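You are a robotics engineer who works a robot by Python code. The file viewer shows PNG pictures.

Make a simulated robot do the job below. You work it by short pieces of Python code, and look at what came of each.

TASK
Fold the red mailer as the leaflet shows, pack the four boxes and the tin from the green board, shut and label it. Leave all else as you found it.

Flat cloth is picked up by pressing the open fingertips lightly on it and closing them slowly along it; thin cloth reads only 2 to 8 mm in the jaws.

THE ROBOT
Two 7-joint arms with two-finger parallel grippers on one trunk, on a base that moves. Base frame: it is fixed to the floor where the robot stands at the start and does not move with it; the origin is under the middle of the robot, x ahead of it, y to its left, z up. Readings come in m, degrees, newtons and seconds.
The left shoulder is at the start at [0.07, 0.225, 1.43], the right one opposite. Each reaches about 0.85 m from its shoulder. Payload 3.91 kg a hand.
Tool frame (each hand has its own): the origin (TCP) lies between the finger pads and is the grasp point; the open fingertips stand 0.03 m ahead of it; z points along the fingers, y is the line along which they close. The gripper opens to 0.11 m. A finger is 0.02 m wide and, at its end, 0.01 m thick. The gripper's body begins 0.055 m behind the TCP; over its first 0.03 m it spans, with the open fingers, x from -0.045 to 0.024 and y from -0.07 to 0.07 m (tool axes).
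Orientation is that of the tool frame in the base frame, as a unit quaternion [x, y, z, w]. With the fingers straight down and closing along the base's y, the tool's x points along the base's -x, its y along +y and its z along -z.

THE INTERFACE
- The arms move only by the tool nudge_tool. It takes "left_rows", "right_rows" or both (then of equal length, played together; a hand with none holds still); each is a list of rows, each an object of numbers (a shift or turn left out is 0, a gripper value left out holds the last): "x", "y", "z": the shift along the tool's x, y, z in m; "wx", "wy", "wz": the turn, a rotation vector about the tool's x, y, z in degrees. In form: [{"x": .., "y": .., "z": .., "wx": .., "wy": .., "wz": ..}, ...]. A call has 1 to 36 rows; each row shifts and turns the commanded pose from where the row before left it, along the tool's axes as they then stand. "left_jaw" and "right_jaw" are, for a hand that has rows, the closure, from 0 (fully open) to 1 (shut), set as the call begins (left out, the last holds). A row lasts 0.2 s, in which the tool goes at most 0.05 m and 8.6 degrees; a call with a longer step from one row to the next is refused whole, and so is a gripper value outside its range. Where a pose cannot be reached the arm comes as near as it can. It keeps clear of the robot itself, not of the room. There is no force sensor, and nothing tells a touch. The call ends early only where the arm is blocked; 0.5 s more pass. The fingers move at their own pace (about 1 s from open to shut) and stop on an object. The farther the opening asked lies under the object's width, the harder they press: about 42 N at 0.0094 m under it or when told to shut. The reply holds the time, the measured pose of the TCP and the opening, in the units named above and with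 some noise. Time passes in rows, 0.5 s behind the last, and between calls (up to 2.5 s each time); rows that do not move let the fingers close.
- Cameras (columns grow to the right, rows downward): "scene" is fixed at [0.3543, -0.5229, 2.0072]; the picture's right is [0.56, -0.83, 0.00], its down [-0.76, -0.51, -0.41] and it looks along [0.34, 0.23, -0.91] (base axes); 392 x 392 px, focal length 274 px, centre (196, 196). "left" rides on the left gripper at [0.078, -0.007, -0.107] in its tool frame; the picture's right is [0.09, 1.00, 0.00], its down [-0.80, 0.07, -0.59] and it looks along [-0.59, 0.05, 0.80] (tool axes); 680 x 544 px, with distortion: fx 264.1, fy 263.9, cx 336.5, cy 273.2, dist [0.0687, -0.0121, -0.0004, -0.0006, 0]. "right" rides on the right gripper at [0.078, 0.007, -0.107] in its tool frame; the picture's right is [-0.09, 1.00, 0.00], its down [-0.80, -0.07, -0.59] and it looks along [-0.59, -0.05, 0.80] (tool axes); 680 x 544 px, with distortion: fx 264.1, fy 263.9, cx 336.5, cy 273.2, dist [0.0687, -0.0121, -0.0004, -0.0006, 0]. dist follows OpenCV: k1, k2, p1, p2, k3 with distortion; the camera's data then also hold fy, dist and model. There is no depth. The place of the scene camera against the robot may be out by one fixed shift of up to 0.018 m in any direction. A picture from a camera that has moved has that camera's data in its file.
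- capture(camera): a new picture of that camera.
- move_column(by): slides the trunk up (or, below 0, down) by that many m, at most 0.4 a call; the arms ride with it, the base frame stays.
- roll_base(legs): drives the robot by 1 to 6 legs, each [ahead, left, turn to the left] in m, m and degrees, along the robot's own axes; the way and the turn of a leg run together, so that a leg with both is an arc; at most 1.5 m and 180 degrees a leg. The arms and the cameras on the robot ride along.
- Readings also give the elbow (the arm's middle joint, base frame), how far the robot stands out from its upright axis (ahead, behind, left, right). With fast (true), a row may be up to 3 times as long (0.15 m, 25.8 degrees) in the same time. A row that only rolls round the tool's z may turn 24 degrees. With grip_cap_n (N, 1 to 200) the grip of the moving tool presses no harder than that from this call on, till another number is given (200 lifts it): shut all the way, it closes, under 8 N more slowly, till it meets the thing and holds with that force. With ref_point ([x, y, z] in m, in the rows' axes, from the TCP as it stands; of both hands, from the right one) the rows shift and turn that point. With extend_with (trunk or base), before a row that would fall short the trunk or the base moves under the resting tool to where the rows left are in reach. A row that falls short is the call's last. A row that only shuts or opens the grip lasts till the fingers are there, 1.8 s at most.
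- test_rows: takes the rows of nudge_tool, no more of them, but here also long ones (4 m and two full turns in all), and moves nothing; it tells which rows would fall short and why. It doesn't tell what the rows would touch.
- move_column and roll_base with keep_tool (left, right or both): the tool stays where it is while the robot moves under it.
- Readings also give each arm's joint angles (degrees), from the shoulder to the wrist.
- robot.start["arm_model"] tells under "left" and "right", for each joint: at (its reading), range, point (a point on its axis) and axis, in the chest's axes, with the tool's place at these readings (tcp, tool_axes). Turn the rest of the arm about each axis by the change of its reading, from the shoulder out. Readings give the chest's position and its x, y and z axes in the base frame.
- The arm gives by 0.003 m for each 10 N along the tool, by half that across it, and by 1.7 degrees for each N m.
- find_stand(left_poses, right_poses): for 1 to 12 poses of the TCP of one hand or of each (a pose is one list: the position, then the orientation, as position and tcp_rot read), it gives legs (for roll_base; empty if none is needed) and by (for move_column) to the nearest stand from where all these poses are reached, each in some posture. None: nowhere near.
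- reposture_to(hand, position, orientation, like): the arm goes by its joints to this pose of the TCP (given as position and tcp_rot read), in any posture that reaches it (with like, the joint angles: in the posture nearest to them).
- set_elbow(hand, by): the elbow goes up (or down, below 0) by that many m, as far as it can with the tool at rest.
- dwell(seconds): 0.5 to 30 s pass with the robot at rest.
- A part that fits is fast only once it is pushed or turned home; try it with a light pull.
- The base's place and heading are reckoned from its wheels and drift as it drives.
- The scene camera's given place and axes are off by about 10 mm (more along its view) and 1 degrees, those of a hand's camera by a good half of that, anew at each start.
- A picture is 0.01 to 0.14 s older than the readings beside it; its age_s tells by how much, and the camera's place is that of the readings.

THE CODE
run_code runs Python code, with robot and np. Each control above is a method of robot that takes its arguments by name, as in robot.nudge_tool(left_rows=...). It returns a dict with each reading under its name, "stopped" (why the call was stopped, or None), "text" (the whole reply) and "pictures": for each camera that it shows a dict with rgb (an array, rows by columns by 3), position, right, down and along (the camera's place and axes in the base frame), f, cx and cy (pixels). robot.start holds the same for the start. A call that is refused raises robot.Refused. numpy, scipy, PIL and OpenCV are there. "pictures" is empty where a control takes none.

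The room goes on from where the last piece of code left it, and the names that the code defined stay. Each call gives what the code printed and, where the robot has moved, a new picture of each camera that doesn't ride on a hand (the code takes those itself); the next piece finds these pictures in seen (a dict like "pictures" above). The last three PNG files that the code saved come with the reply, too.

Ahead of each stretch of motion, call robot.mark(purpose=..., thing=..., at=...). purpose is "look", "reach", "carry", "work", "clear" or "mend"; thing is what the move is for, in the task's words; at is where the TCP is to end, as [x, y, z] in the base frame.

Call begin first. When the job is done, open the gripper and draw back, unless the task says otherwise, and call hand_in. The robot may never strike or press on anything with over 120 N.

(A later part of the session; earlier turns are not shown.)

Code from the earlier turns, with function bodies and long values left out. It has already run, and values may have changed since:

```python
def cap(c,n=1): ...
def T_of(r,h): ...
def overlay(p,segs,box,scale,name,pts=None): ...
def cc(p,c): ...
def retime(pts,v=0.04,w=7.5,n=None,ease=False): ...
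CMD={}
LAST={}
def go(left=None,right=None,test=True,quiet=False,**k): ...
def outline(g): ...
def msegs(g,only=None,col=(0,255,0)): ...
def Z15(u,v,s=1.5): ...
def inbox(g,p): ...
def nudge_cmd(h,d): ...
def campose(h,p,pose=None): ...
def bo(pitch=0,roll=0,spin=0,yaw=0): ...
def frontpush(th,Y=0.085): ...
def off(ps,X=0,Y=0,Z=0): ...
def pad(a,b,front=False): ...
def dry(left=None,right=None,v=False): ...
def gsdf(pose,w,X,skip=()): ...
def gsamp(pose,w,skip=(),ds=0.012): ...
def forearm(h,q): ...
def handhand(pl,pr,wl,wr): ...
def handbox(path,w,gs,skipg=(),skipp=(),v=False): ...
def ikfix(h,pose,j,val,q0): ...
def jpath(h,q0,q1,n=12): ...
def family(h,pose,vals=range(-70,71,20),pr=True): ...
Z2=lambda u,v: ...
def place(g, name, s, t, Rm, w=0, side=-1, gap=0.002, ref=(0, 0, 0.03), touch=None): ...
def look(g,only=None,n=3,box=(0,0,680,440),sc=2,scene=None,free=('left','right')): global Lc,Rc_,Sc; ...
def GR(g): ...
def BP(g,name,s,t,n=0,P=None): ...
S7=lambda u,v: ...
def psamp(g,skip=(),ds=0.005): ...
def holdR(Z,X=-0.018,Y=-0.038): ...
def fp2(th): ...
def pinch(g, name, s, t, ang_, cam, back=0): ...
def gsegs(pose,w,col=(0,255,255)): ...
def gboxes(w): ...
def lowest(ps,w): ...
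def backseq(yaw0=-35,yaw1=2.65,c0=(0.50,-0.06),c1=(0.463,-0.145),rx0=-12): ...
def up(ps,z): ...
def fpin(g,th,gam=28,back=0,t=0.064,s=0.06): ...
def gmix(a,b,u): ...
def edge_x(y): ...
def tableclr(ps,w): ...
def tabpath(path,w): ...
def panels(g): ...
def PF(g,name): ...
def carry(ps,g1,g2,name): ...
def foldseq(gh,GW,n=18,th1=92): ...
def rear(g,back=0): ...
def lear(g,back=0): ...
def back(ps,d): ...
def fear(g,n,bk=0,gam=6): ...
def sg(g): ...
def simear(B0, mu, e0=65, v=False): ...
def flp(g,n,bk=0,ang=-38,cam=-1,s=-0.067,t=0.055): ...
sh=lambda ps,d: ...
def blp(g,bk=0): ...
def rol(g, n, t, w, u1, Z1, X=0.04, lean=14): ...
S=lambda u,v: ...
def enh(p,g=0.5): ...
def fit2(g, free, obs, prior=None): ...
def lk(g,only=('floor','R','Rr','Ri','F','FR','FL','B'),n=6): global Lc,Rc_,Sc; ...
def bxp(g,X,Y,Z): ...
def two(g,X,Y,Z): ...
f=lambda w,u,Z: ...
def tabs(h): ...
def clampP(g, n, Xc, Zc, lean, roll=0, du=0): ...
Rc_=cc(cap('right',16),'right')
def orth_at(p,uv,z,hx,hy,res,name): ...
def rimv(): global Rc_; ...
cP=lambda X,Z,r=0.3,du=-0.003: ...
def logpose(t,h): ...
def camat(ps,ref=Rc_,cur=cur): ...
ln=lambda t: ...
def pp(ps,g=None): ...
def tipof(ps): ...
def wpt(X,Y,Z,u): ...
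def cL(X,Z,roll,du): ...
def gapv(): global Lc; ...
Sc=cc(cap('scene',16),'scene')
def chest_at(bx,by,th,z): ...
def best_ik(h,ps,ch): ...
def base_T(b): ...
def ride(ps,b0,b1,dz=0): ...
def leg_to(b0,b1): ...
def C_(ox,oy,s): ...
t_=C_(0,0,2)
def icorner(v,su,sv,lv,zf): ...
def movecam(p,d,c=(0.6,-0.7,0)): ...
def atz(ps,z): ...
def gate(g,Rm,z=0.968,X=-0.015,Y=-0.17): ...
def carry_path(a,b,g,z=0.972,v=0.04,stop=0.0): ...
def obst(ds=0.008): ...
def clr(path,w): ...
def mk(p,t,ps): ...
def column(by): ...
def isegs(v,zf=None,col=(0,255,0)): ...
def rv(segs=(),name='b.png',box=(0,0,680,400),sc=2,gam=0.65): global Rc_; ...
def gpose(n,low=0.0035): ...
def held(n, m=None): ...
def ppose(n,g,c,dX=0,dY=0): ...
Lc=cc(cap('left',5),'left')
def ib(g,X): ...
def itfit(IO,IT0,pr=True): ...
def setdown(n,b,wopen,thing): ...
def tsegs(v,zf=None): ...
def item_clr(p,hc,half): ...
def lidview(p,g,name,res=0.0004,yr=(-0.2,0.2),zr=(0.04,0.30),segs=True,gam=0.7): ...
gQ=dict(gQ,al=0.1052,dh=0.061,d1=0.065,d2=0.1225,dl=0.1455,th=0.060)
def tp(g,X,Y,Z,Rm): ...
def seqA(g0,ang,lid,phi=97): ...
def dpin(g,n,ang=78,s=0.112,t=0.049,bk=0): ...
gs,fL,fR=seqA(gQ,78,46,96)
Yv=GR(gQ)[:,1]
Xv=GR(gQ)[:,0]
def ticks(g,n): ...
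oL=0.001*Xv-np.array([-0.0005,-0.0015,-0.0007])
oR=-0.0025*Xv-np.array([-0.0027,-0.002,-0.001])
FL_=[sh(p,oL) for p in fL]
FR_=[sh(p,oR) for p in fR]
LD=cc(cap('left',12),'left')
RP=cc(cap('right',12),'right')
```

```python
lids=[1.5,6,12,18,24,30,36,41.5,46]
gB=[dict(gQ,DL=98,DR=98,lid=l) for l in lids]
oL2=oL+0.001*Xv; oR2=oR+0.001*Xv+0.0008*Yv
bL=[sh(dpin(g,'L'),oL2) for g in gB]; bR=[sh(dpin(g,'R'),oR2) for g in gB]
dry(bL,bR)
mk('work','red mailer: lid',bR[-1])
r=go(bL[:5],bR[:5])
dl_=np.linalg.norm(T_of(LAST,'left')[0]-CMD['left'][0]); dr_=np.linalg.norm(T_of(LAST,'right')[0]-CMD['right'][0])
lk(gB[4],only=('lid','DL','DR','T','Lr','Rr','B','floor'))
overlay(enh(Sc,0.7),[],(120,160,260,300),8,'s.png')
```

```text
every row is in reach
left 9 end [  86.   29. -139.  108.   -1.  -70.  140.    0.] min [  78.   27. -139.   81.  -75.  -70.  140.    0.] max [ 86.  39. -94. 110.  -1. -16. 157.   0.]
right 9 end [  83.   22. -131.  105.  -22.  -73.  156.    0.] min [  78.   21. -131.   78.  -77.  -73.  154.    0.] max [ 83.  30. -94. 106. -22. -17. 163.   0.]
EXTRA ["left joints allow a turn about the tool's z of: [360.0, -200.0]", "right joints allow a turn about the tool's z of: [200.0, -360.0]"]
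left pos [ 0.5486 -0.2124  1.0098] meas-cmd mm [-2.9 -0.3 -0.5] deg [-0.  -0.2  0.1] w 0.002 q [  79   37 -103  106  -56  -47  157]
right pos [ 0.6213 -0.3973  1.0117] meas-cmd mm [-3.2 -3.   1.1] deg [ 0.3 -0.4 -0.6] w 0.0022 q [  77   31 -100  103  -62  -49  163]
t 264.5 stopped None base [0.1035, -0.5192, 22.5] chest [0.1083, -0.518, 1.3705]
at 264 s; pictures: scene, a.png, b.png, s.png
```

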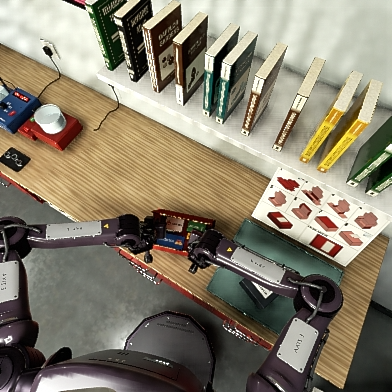

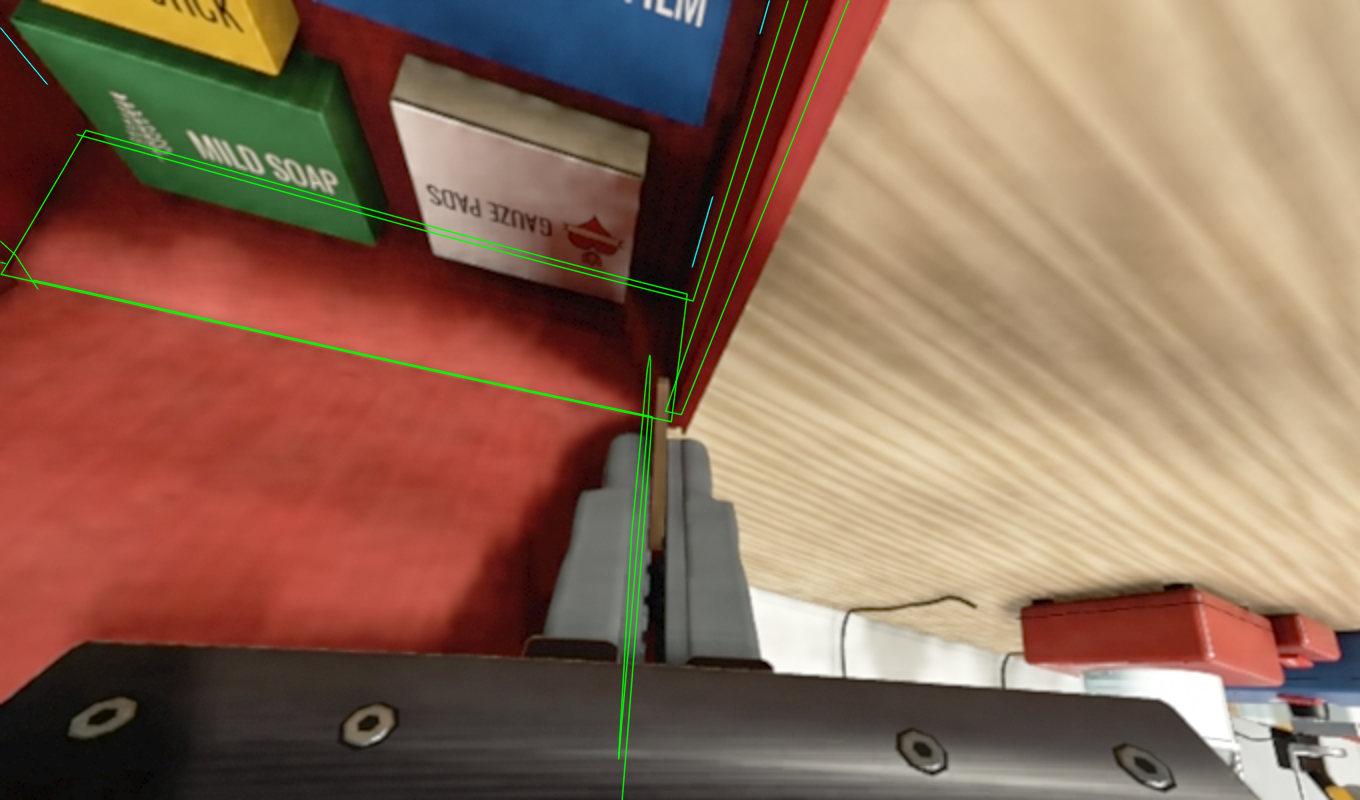

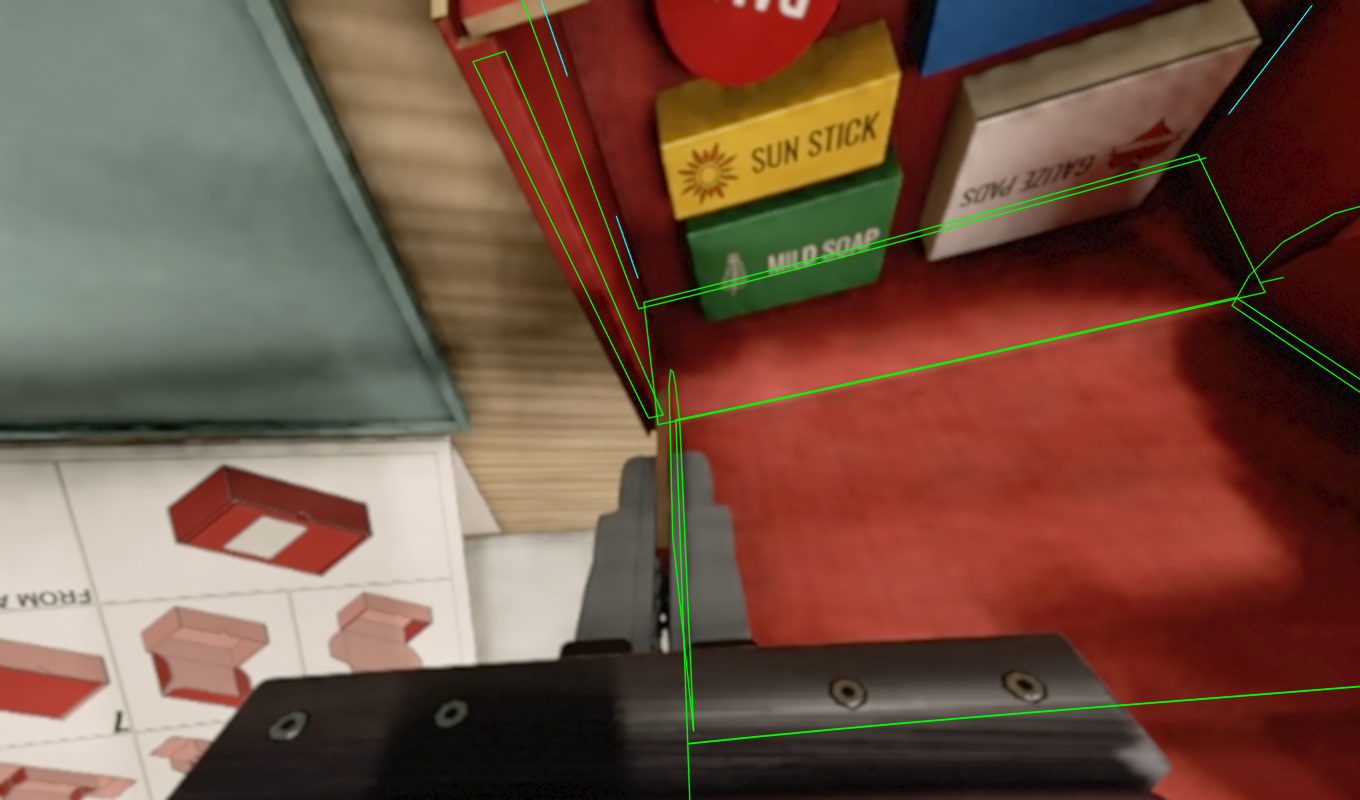

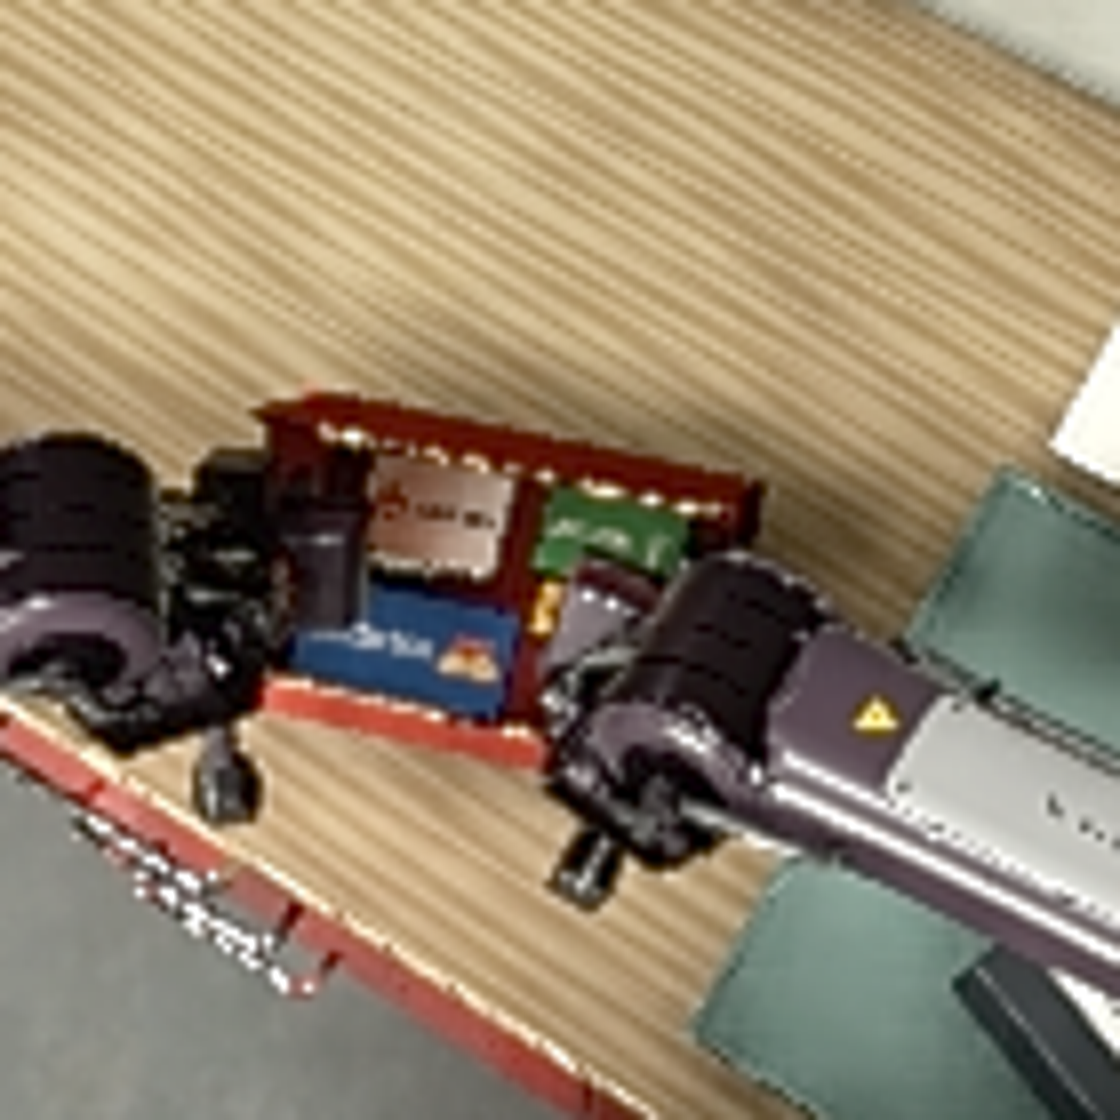

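```python
RQ=Rc_
r=go(bL[5:],bR[5:])
lk(gB[-1],only=('lid','DL','DR','T','Lr','Rr','B','F'))
overlay(enh(Sc,0.7),[],(120,160,260,300),8,'s.png'); RS=Rc_; LS=Lc
```

```text
EXTRA ["left joints allow a turn about the tool's z of: [360.0, -180.0]", "right joints allow a turn about the tool's z of: [180.0, -360.0]"]
left pos [ 0.5265 -0.2216  0.9711] meas-cmd mm [-2.5 -0.3  0.5] deg [-0.2 -0.8  0.3] w 0.002 q [  86   27 -141  108    1  -72  141]
right pos [ 0.5993 -0.4057  0.972 ] meas-cmd mm [-2.7 -2.2  1.1] deg [ 0.7 -0.5 -0.7] w 0.0022 q [  81   25 -132  106   -8  -75  144]
t 265.8 stopped None base [0.1035, -0.5192, 22.5] chest [0.1074, -0.5193, 1.3735]
at 266 s; pictures: scene, a.png, b.png, s.png
```

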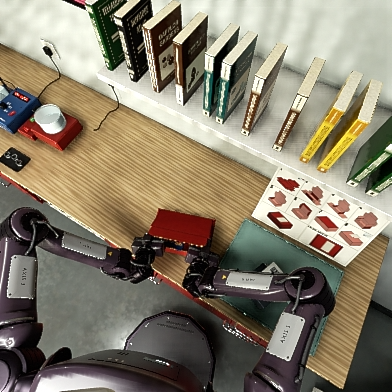

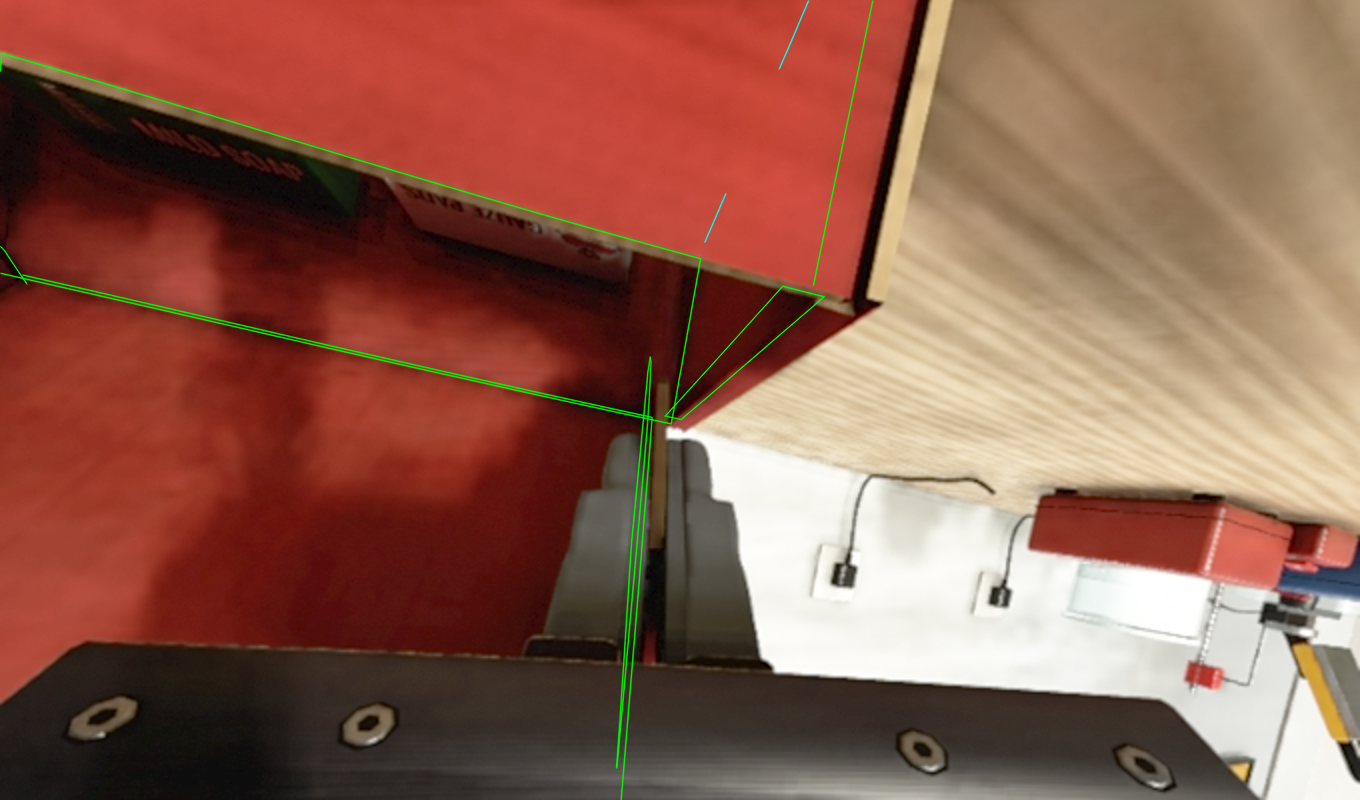

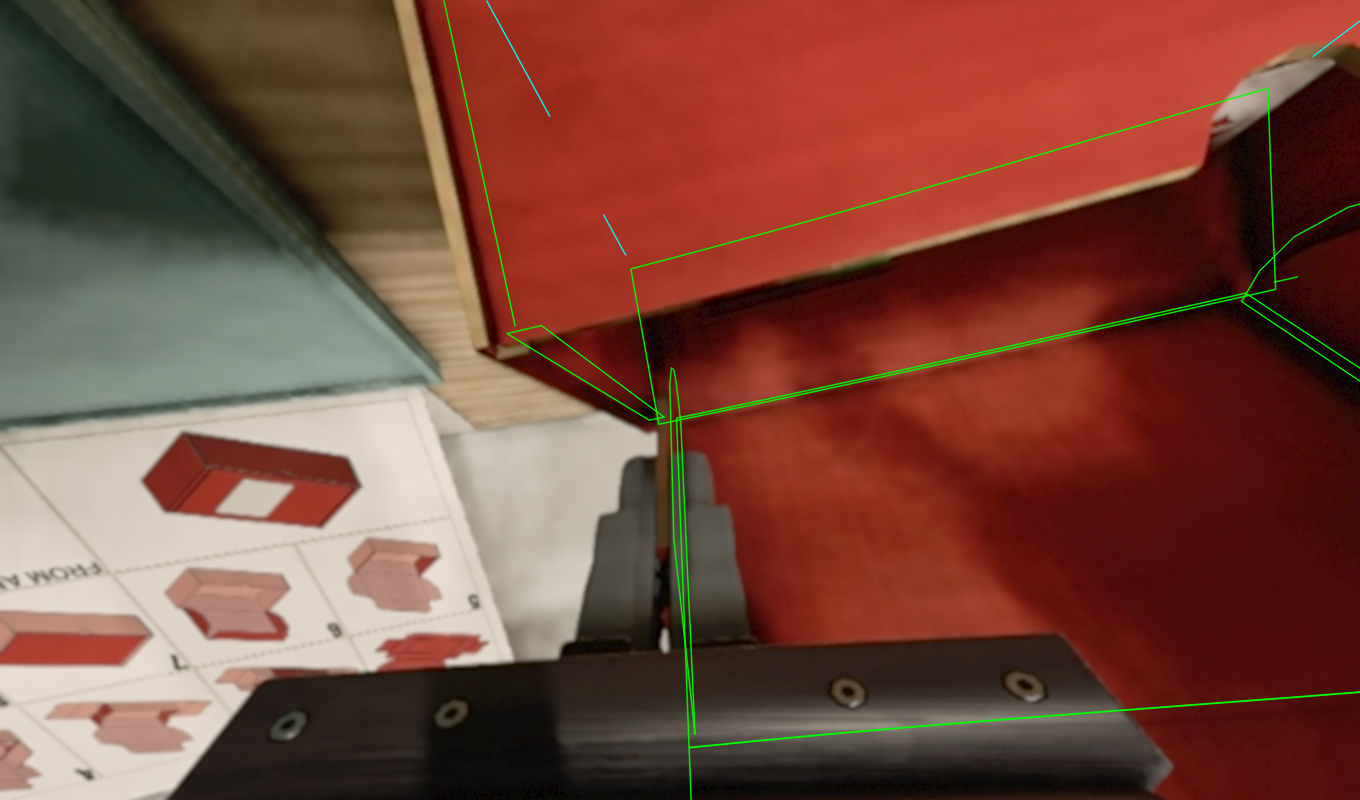

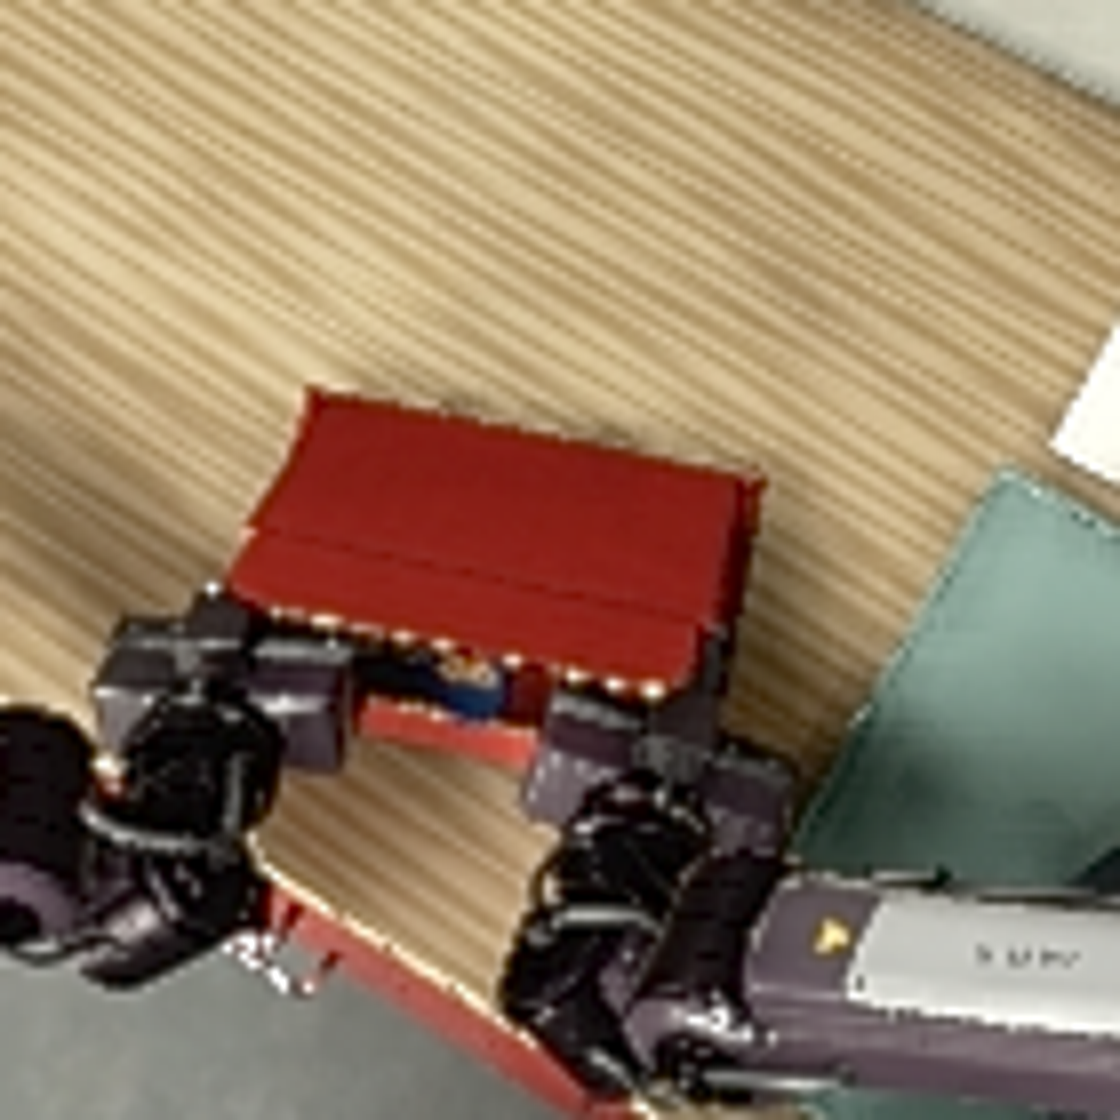

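```python
mk('clear','red mailer: lid side flaps',CMD['right'])
r=go([CMD['left']],[CMD['right']],left_jaw=1-0.06/0.11,right_jaw=1-0.03/0.11)
g18=dict(gQ,DL=89,DR=89,lid=46)
lk(g18,only=('lid','DL','DR','T','Lr','Rr','B','F'))
overlay(enh(Sc,0.7),msegs(g18,('lid','T','floor')),(120,160,260,300),8,'s.png')
```

```text
EXTRA ["left joints allow a turn about the tool's z of: [360.0, -180.0]", "right joints allow a turn about the tool's z of: [180.0, -360.0]"]
left pos [ 0.5266 -0.2217  0.968 ] meas-cmd mm [-2.4 -0.4 -2.6] deg [ 0.2  0.3 -0.3] w 0.06 q [  85   28 -139  108    0  -71  140]
right pos [ 0.5989 -0.4049  0.9698] meas-cmd mm [-3.1 -1.4 -1.1] deg [-0.1 -0.6 -0.2] w 0.0299 q [  81   26 -132  106   -9  -75  143]
t 267.7 stopped None base [0.1035, -0.5192, 22.5] chest [0.1078, -0.519, 1.3734]
at 268 s; pictures: scene, a.png, b.png, s.png
```

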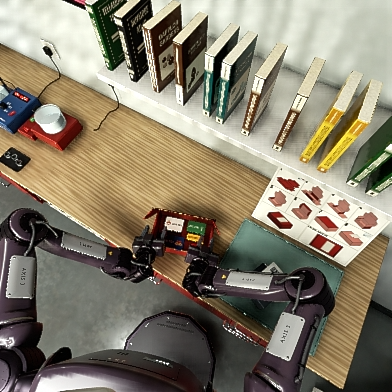

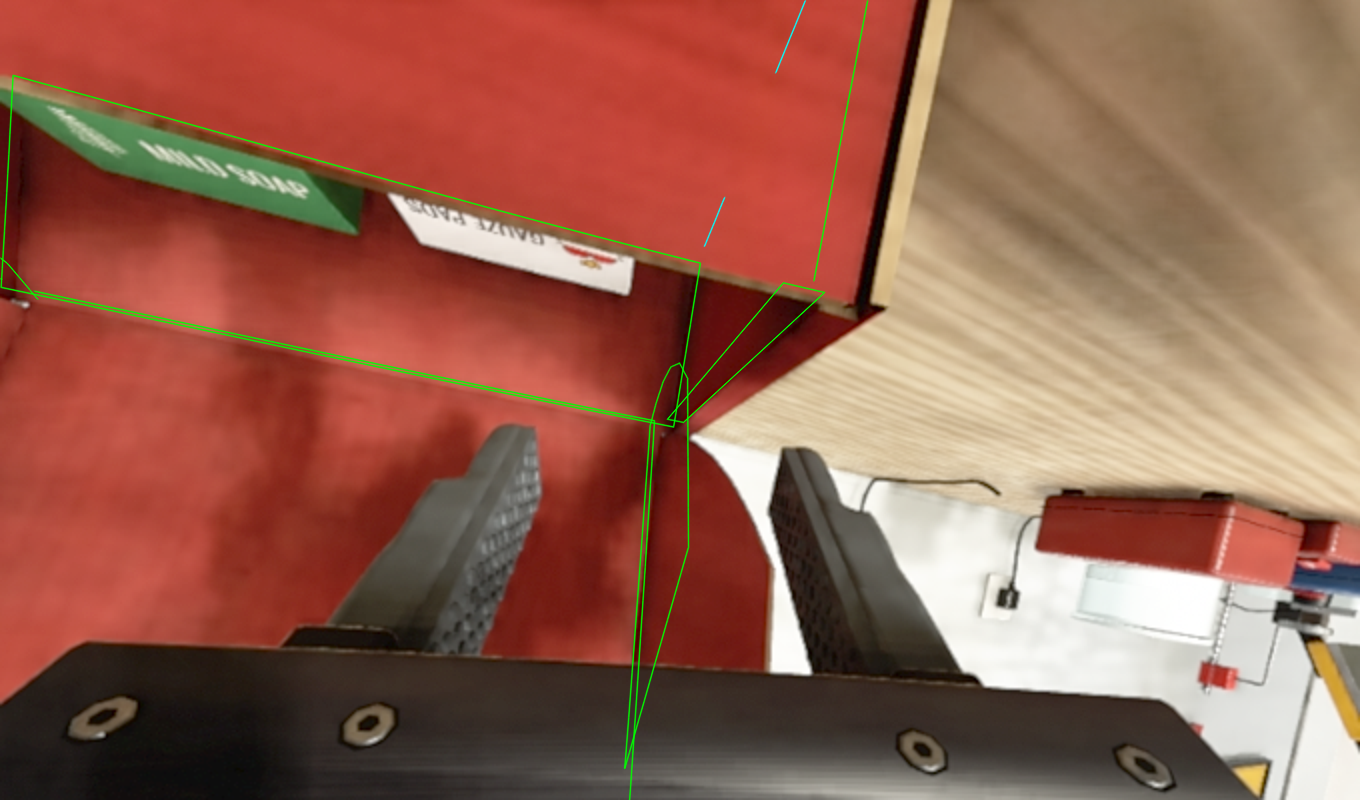

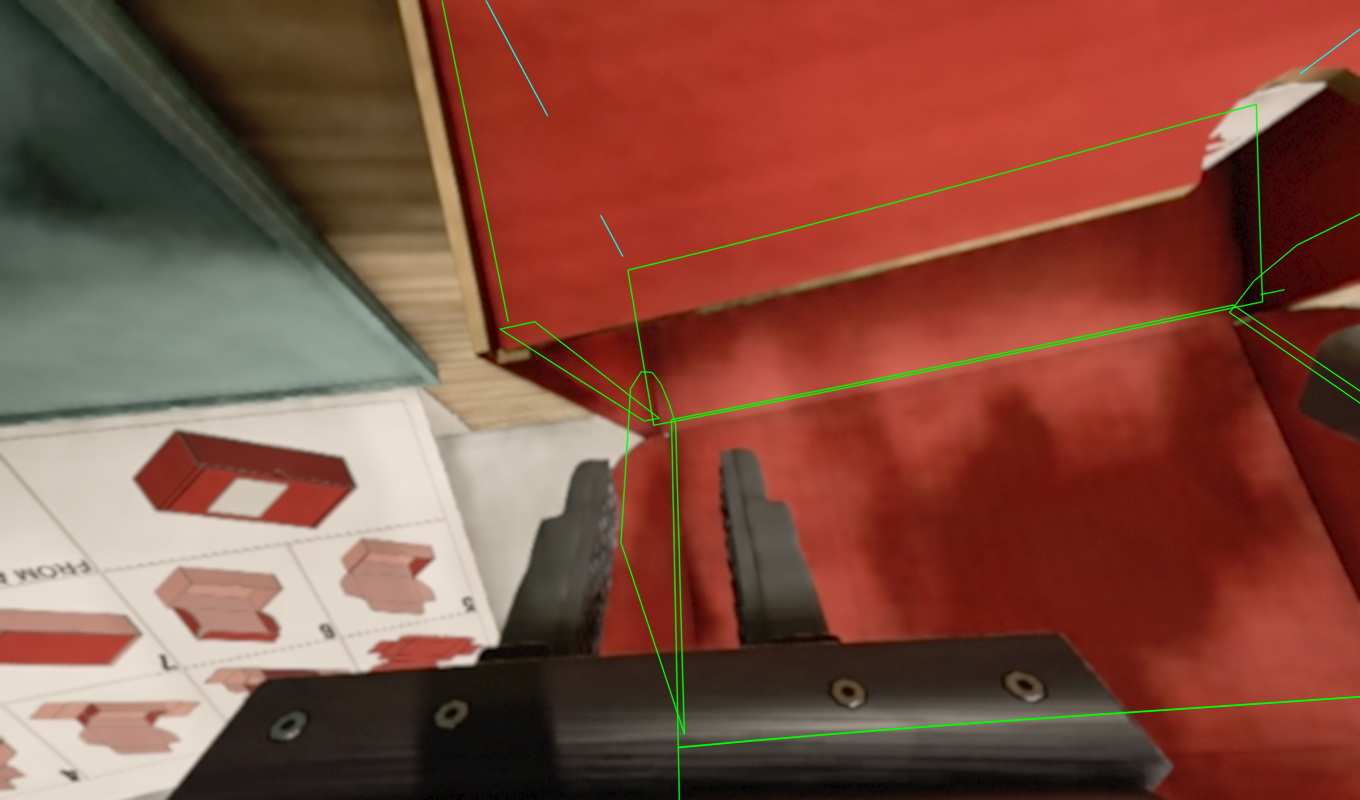

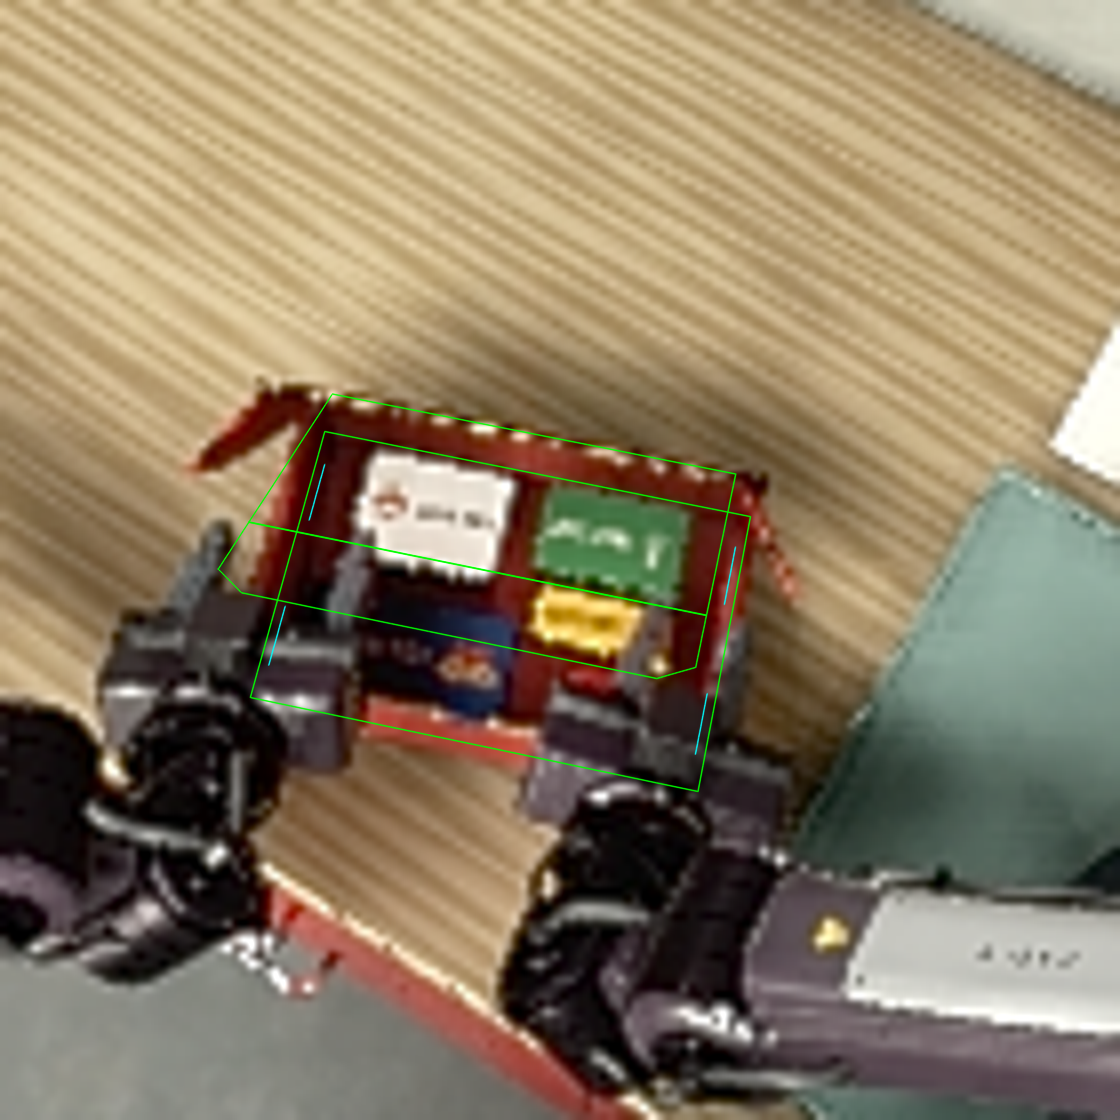

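```python
LT=cc(cap('left',10),'left'); RT=cc(cap('right',10),'right'); ST=cc(cap('scene',12),'scene')
g19=dict(gQ,lid=16,DL=50,DR=55)
only=('lid','DL','DR','T','B','F')
overlay(enh(LT,0.6),msegs(g19,only),(0,0,680,400),2,'a.png'); overlay(enh(RT,0.6),msegs(g19,only),(0,0,680,400),2,'b.png'); overlay(enh(ST,0.7),msegs(g19,only),(135,195,235,265),12,'s.png')
```

```text
at 268 s; pictures: a.png, b.png, s.png
```

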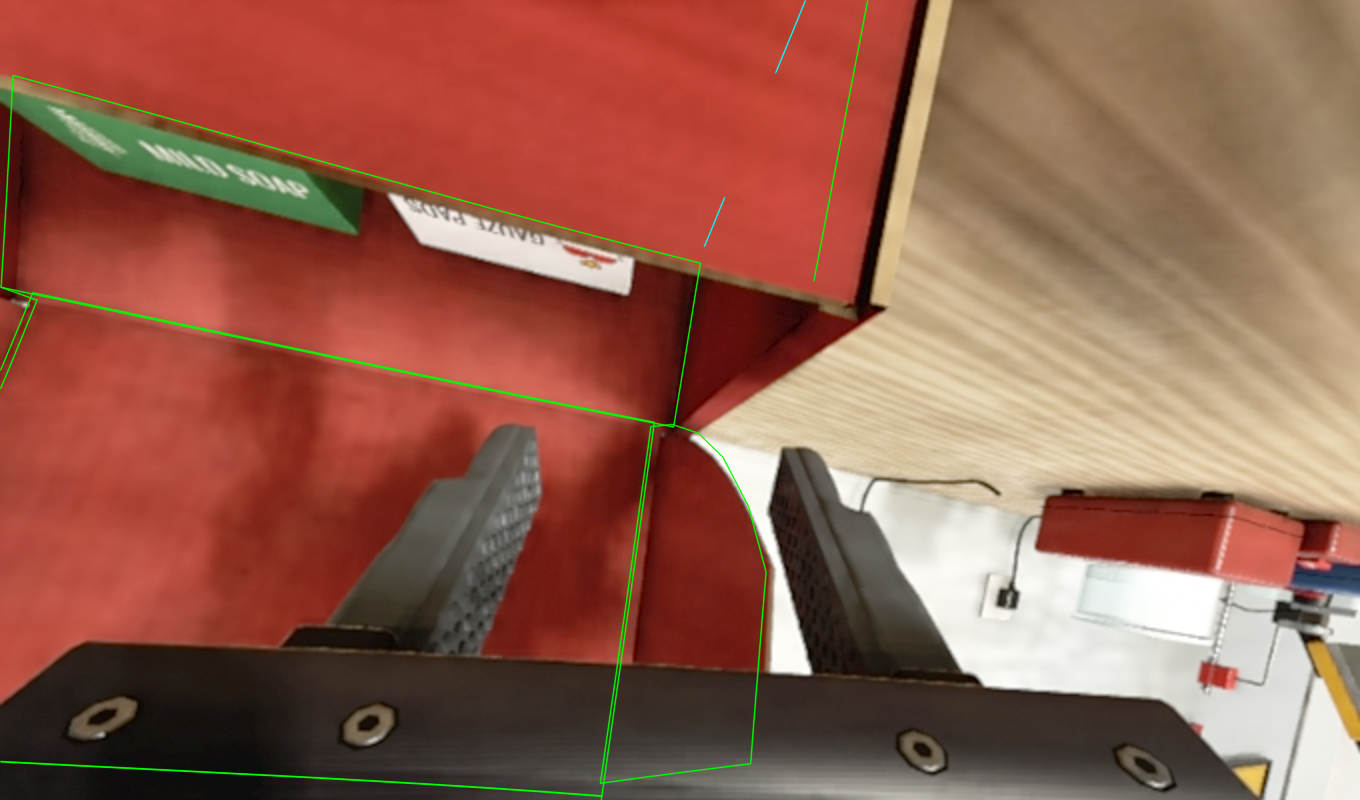

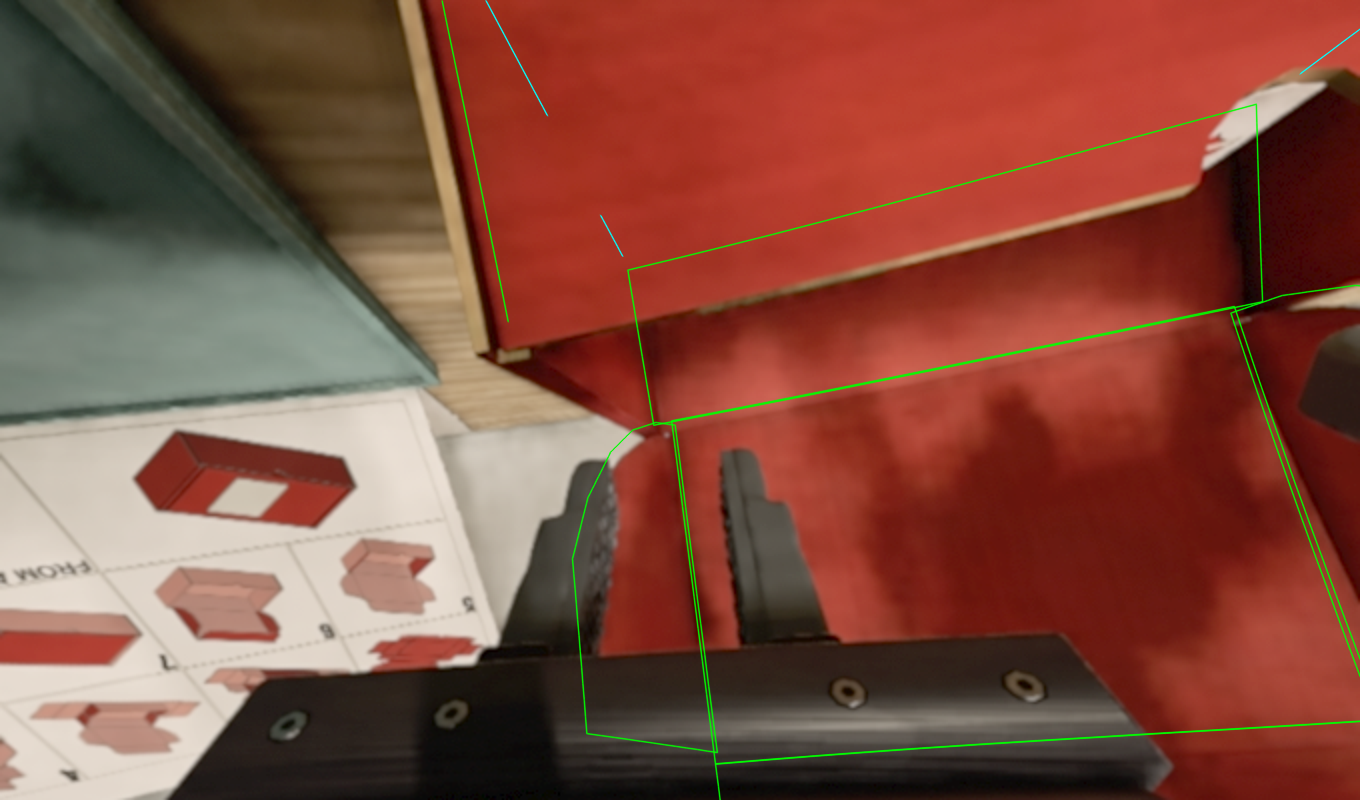

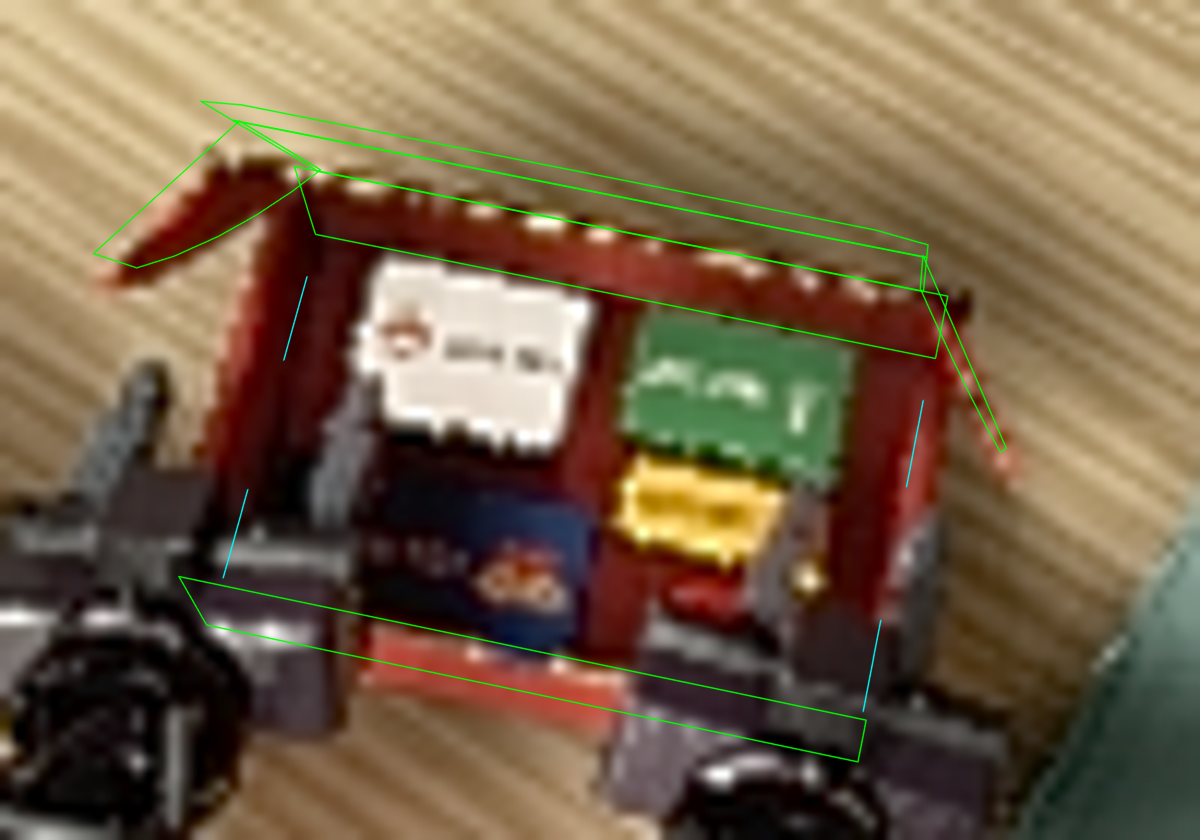

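```python
k_=C_(135,195,12)
g19=dict(gQ,lid=22,DL=50,DR=53,Hb=0.068,al=0.1065)
obs=[(ST,'T',None,'th',-0.001,*k_(*u)) for u in ((330,185),(545,220),(750,265),(900,298))]+[(ST,'DL','d2','dh',-0.001,*k_(100,280)),(ST,'DR','d2','dh',-0.001,*k_(1015,470)),(LT,'DL','d1','dh',-0.001,*t_(773,572)),
 (LT,'lid',None,0,0,*t_(160,330)),(LT,'lid',None,0,0,*t_(540,405)),(RT,'lid',None,0,0,*t_(800,403)),(RT,'lid',None,0,0,*t_(1200,320)),(LT,'F',None,'Hf',0,*t_(60,112)),(LT,'F',None,'Hf',0,*t_(700,273)),(RT,'F',None,'Hf',0,*t_(720,312)),(RT,'F',None,'Hf',0,*t_(1190,192)),
 (LT,'lid','al',0.05,0,*t_(645,560)),(RT,'lid','-al',0.05,0,*t_(688,570))]
obs=obs[:-2]
g19=fit2(g19,['lid','DL','DR','x','y','yaw','Hb'],obs,dict(x=0.002,y=0.001,yaw=0.5,Hb=0.002))
print(inbox(gQ,[g19['x'],g19['y'],0]))
overlay(enh(LT,0.6),msegs(g19,only),(0,0,680,400),2,'a.png'); overlay(enh(RT,0.6),msegs(g19,only),(0,0,680,400),2,'b.png'); overlay(enh(ST,0.7),msegs(g19,only),(135,195,235,265),12,'s.png')
```

```text
{'lid': 23.3874, 'DL': 36.8879, 'DR': 61.9852, 'x': 0.6132, 'y': -0.3006, 'yaw': 24.4036, 'Hb': 0.0683} res [-0.2 -0.2 -1.2 -1.9 -1.7 -2.6 -0.3 -1.   1.7 -3.5 -0.8 -1.3 -0.7 -0.8 -2.  -1.5  4.6  5.7  6.2 -1.1  4.4  0.2]
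[ 0.0111 -0.0057 -0.8625]
at 268 s; pictures: a.png, b.png, s.png
```

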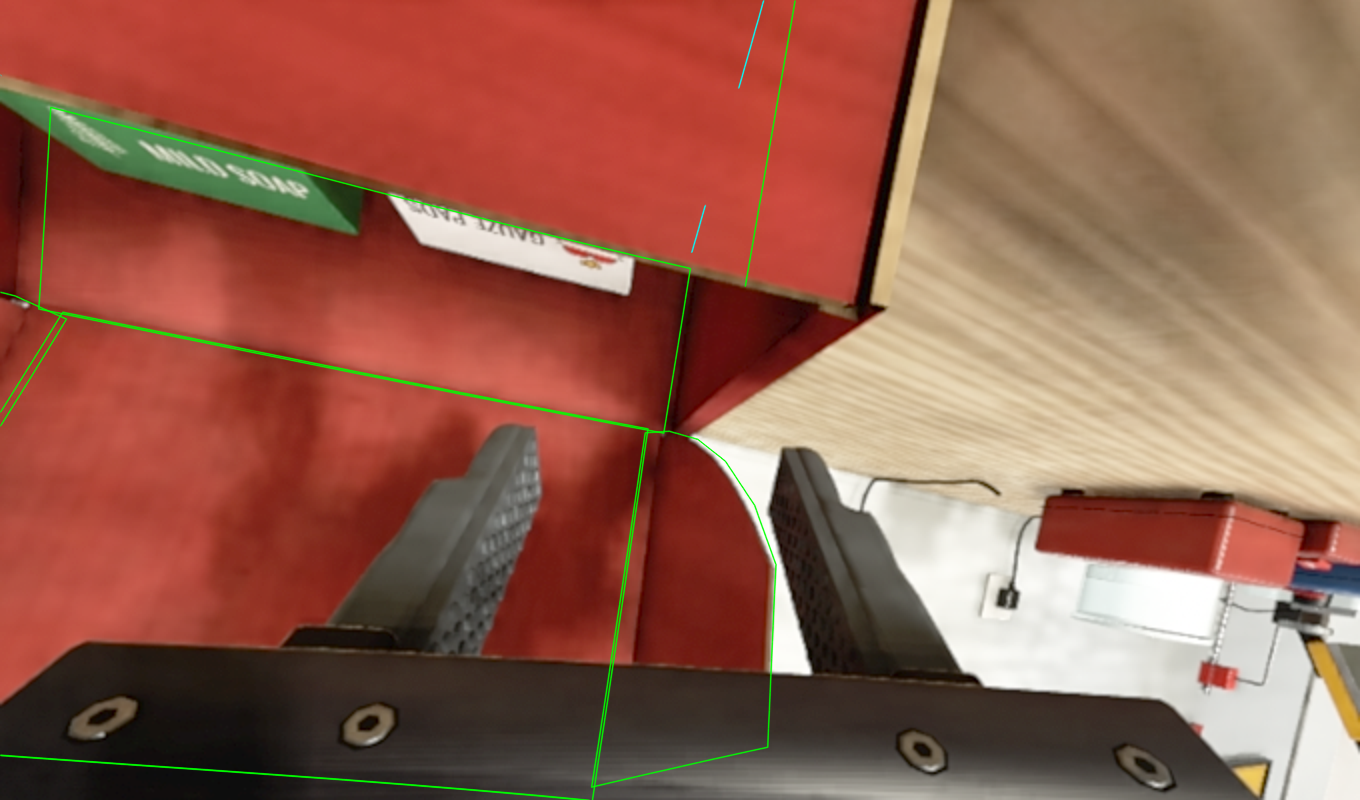

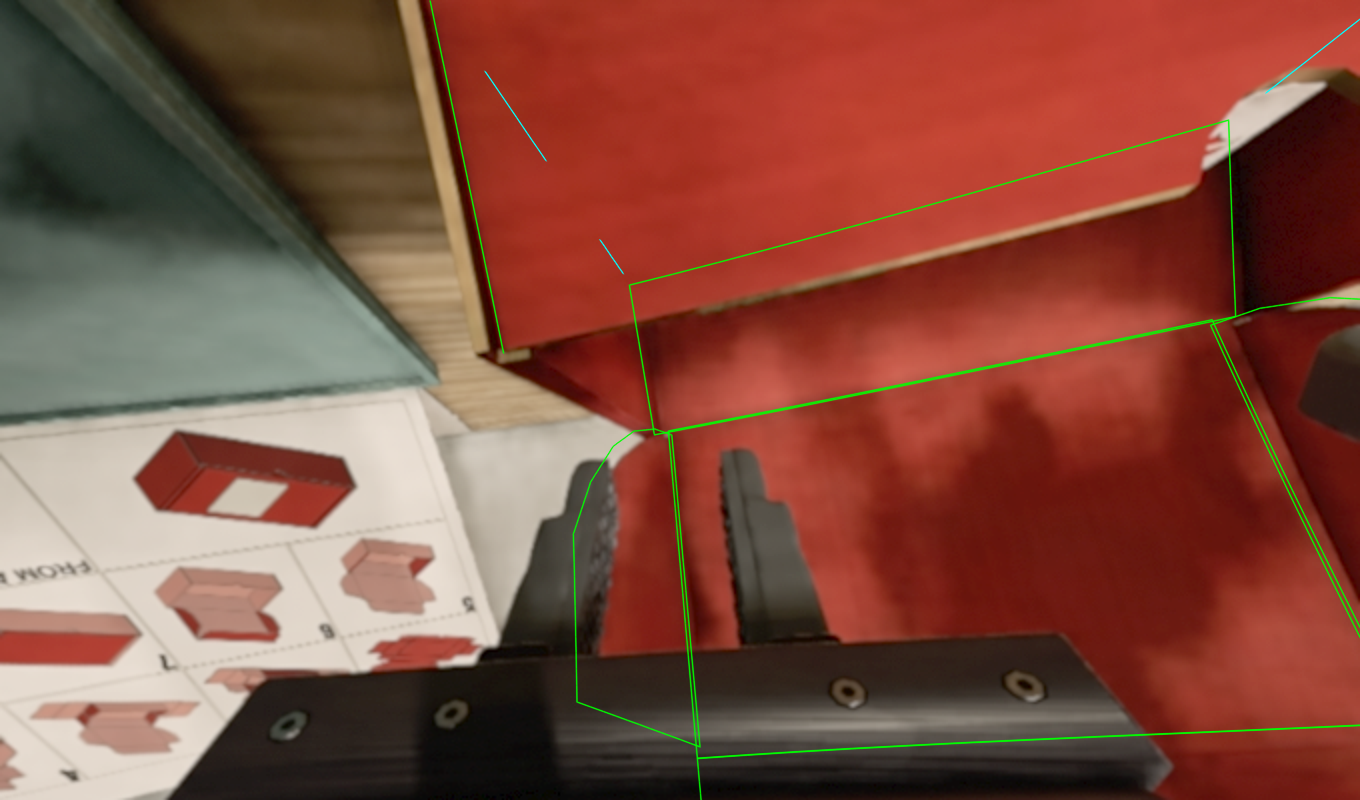

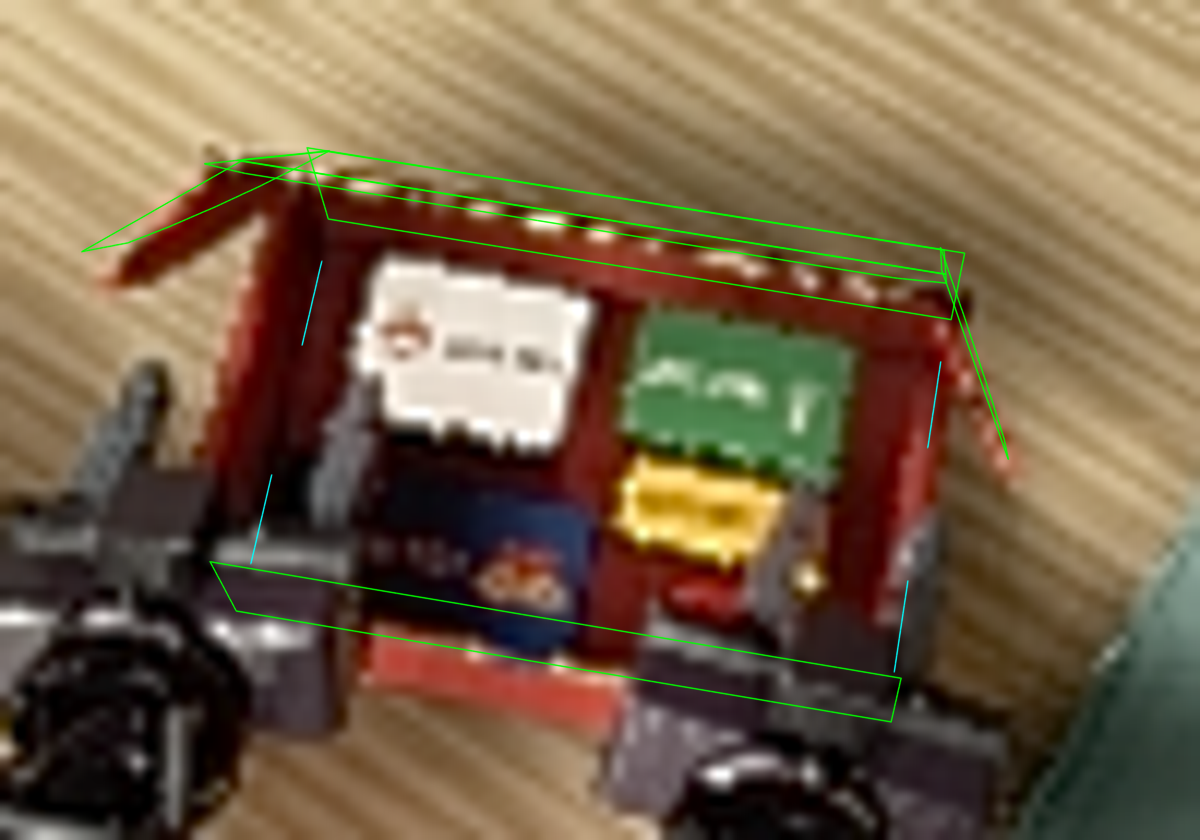

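```python
g19=dict(gQ,lid=22,DL=50,DR=53,Hb=0.068,al=0.1068,H=0.0675,hi=0.066)
g19=fit2(g19,['lid','DL','DR','Hf','Hb'],obs)
overlay(enh(LT,0.6),msegs(g19,only),(0,0,680,400),2,'a.png'); overlay(enh(RT,0.6),msegs(g19,only),(0,0,680,400),2,'b.png'); overlay(enh(ST,0.7),msegs(g19,only),(135,195,235,265),12,'s.png')
```

```text
{'lid': 20.4264, 'DL': 51.424, 'DR': 52.7798, 'Hf': 0.0687, 'Hb': 0.0694} res [-1.  -0.4 -0.8 -1.  -1.4  0.   0.1  0.2  0.6 -1.8  0.5 -1.2 -0.2 -1.1 -1.8 -5.9  5.4  3.5]
at 268 s; pictures: a.png, b.png, s.png
```

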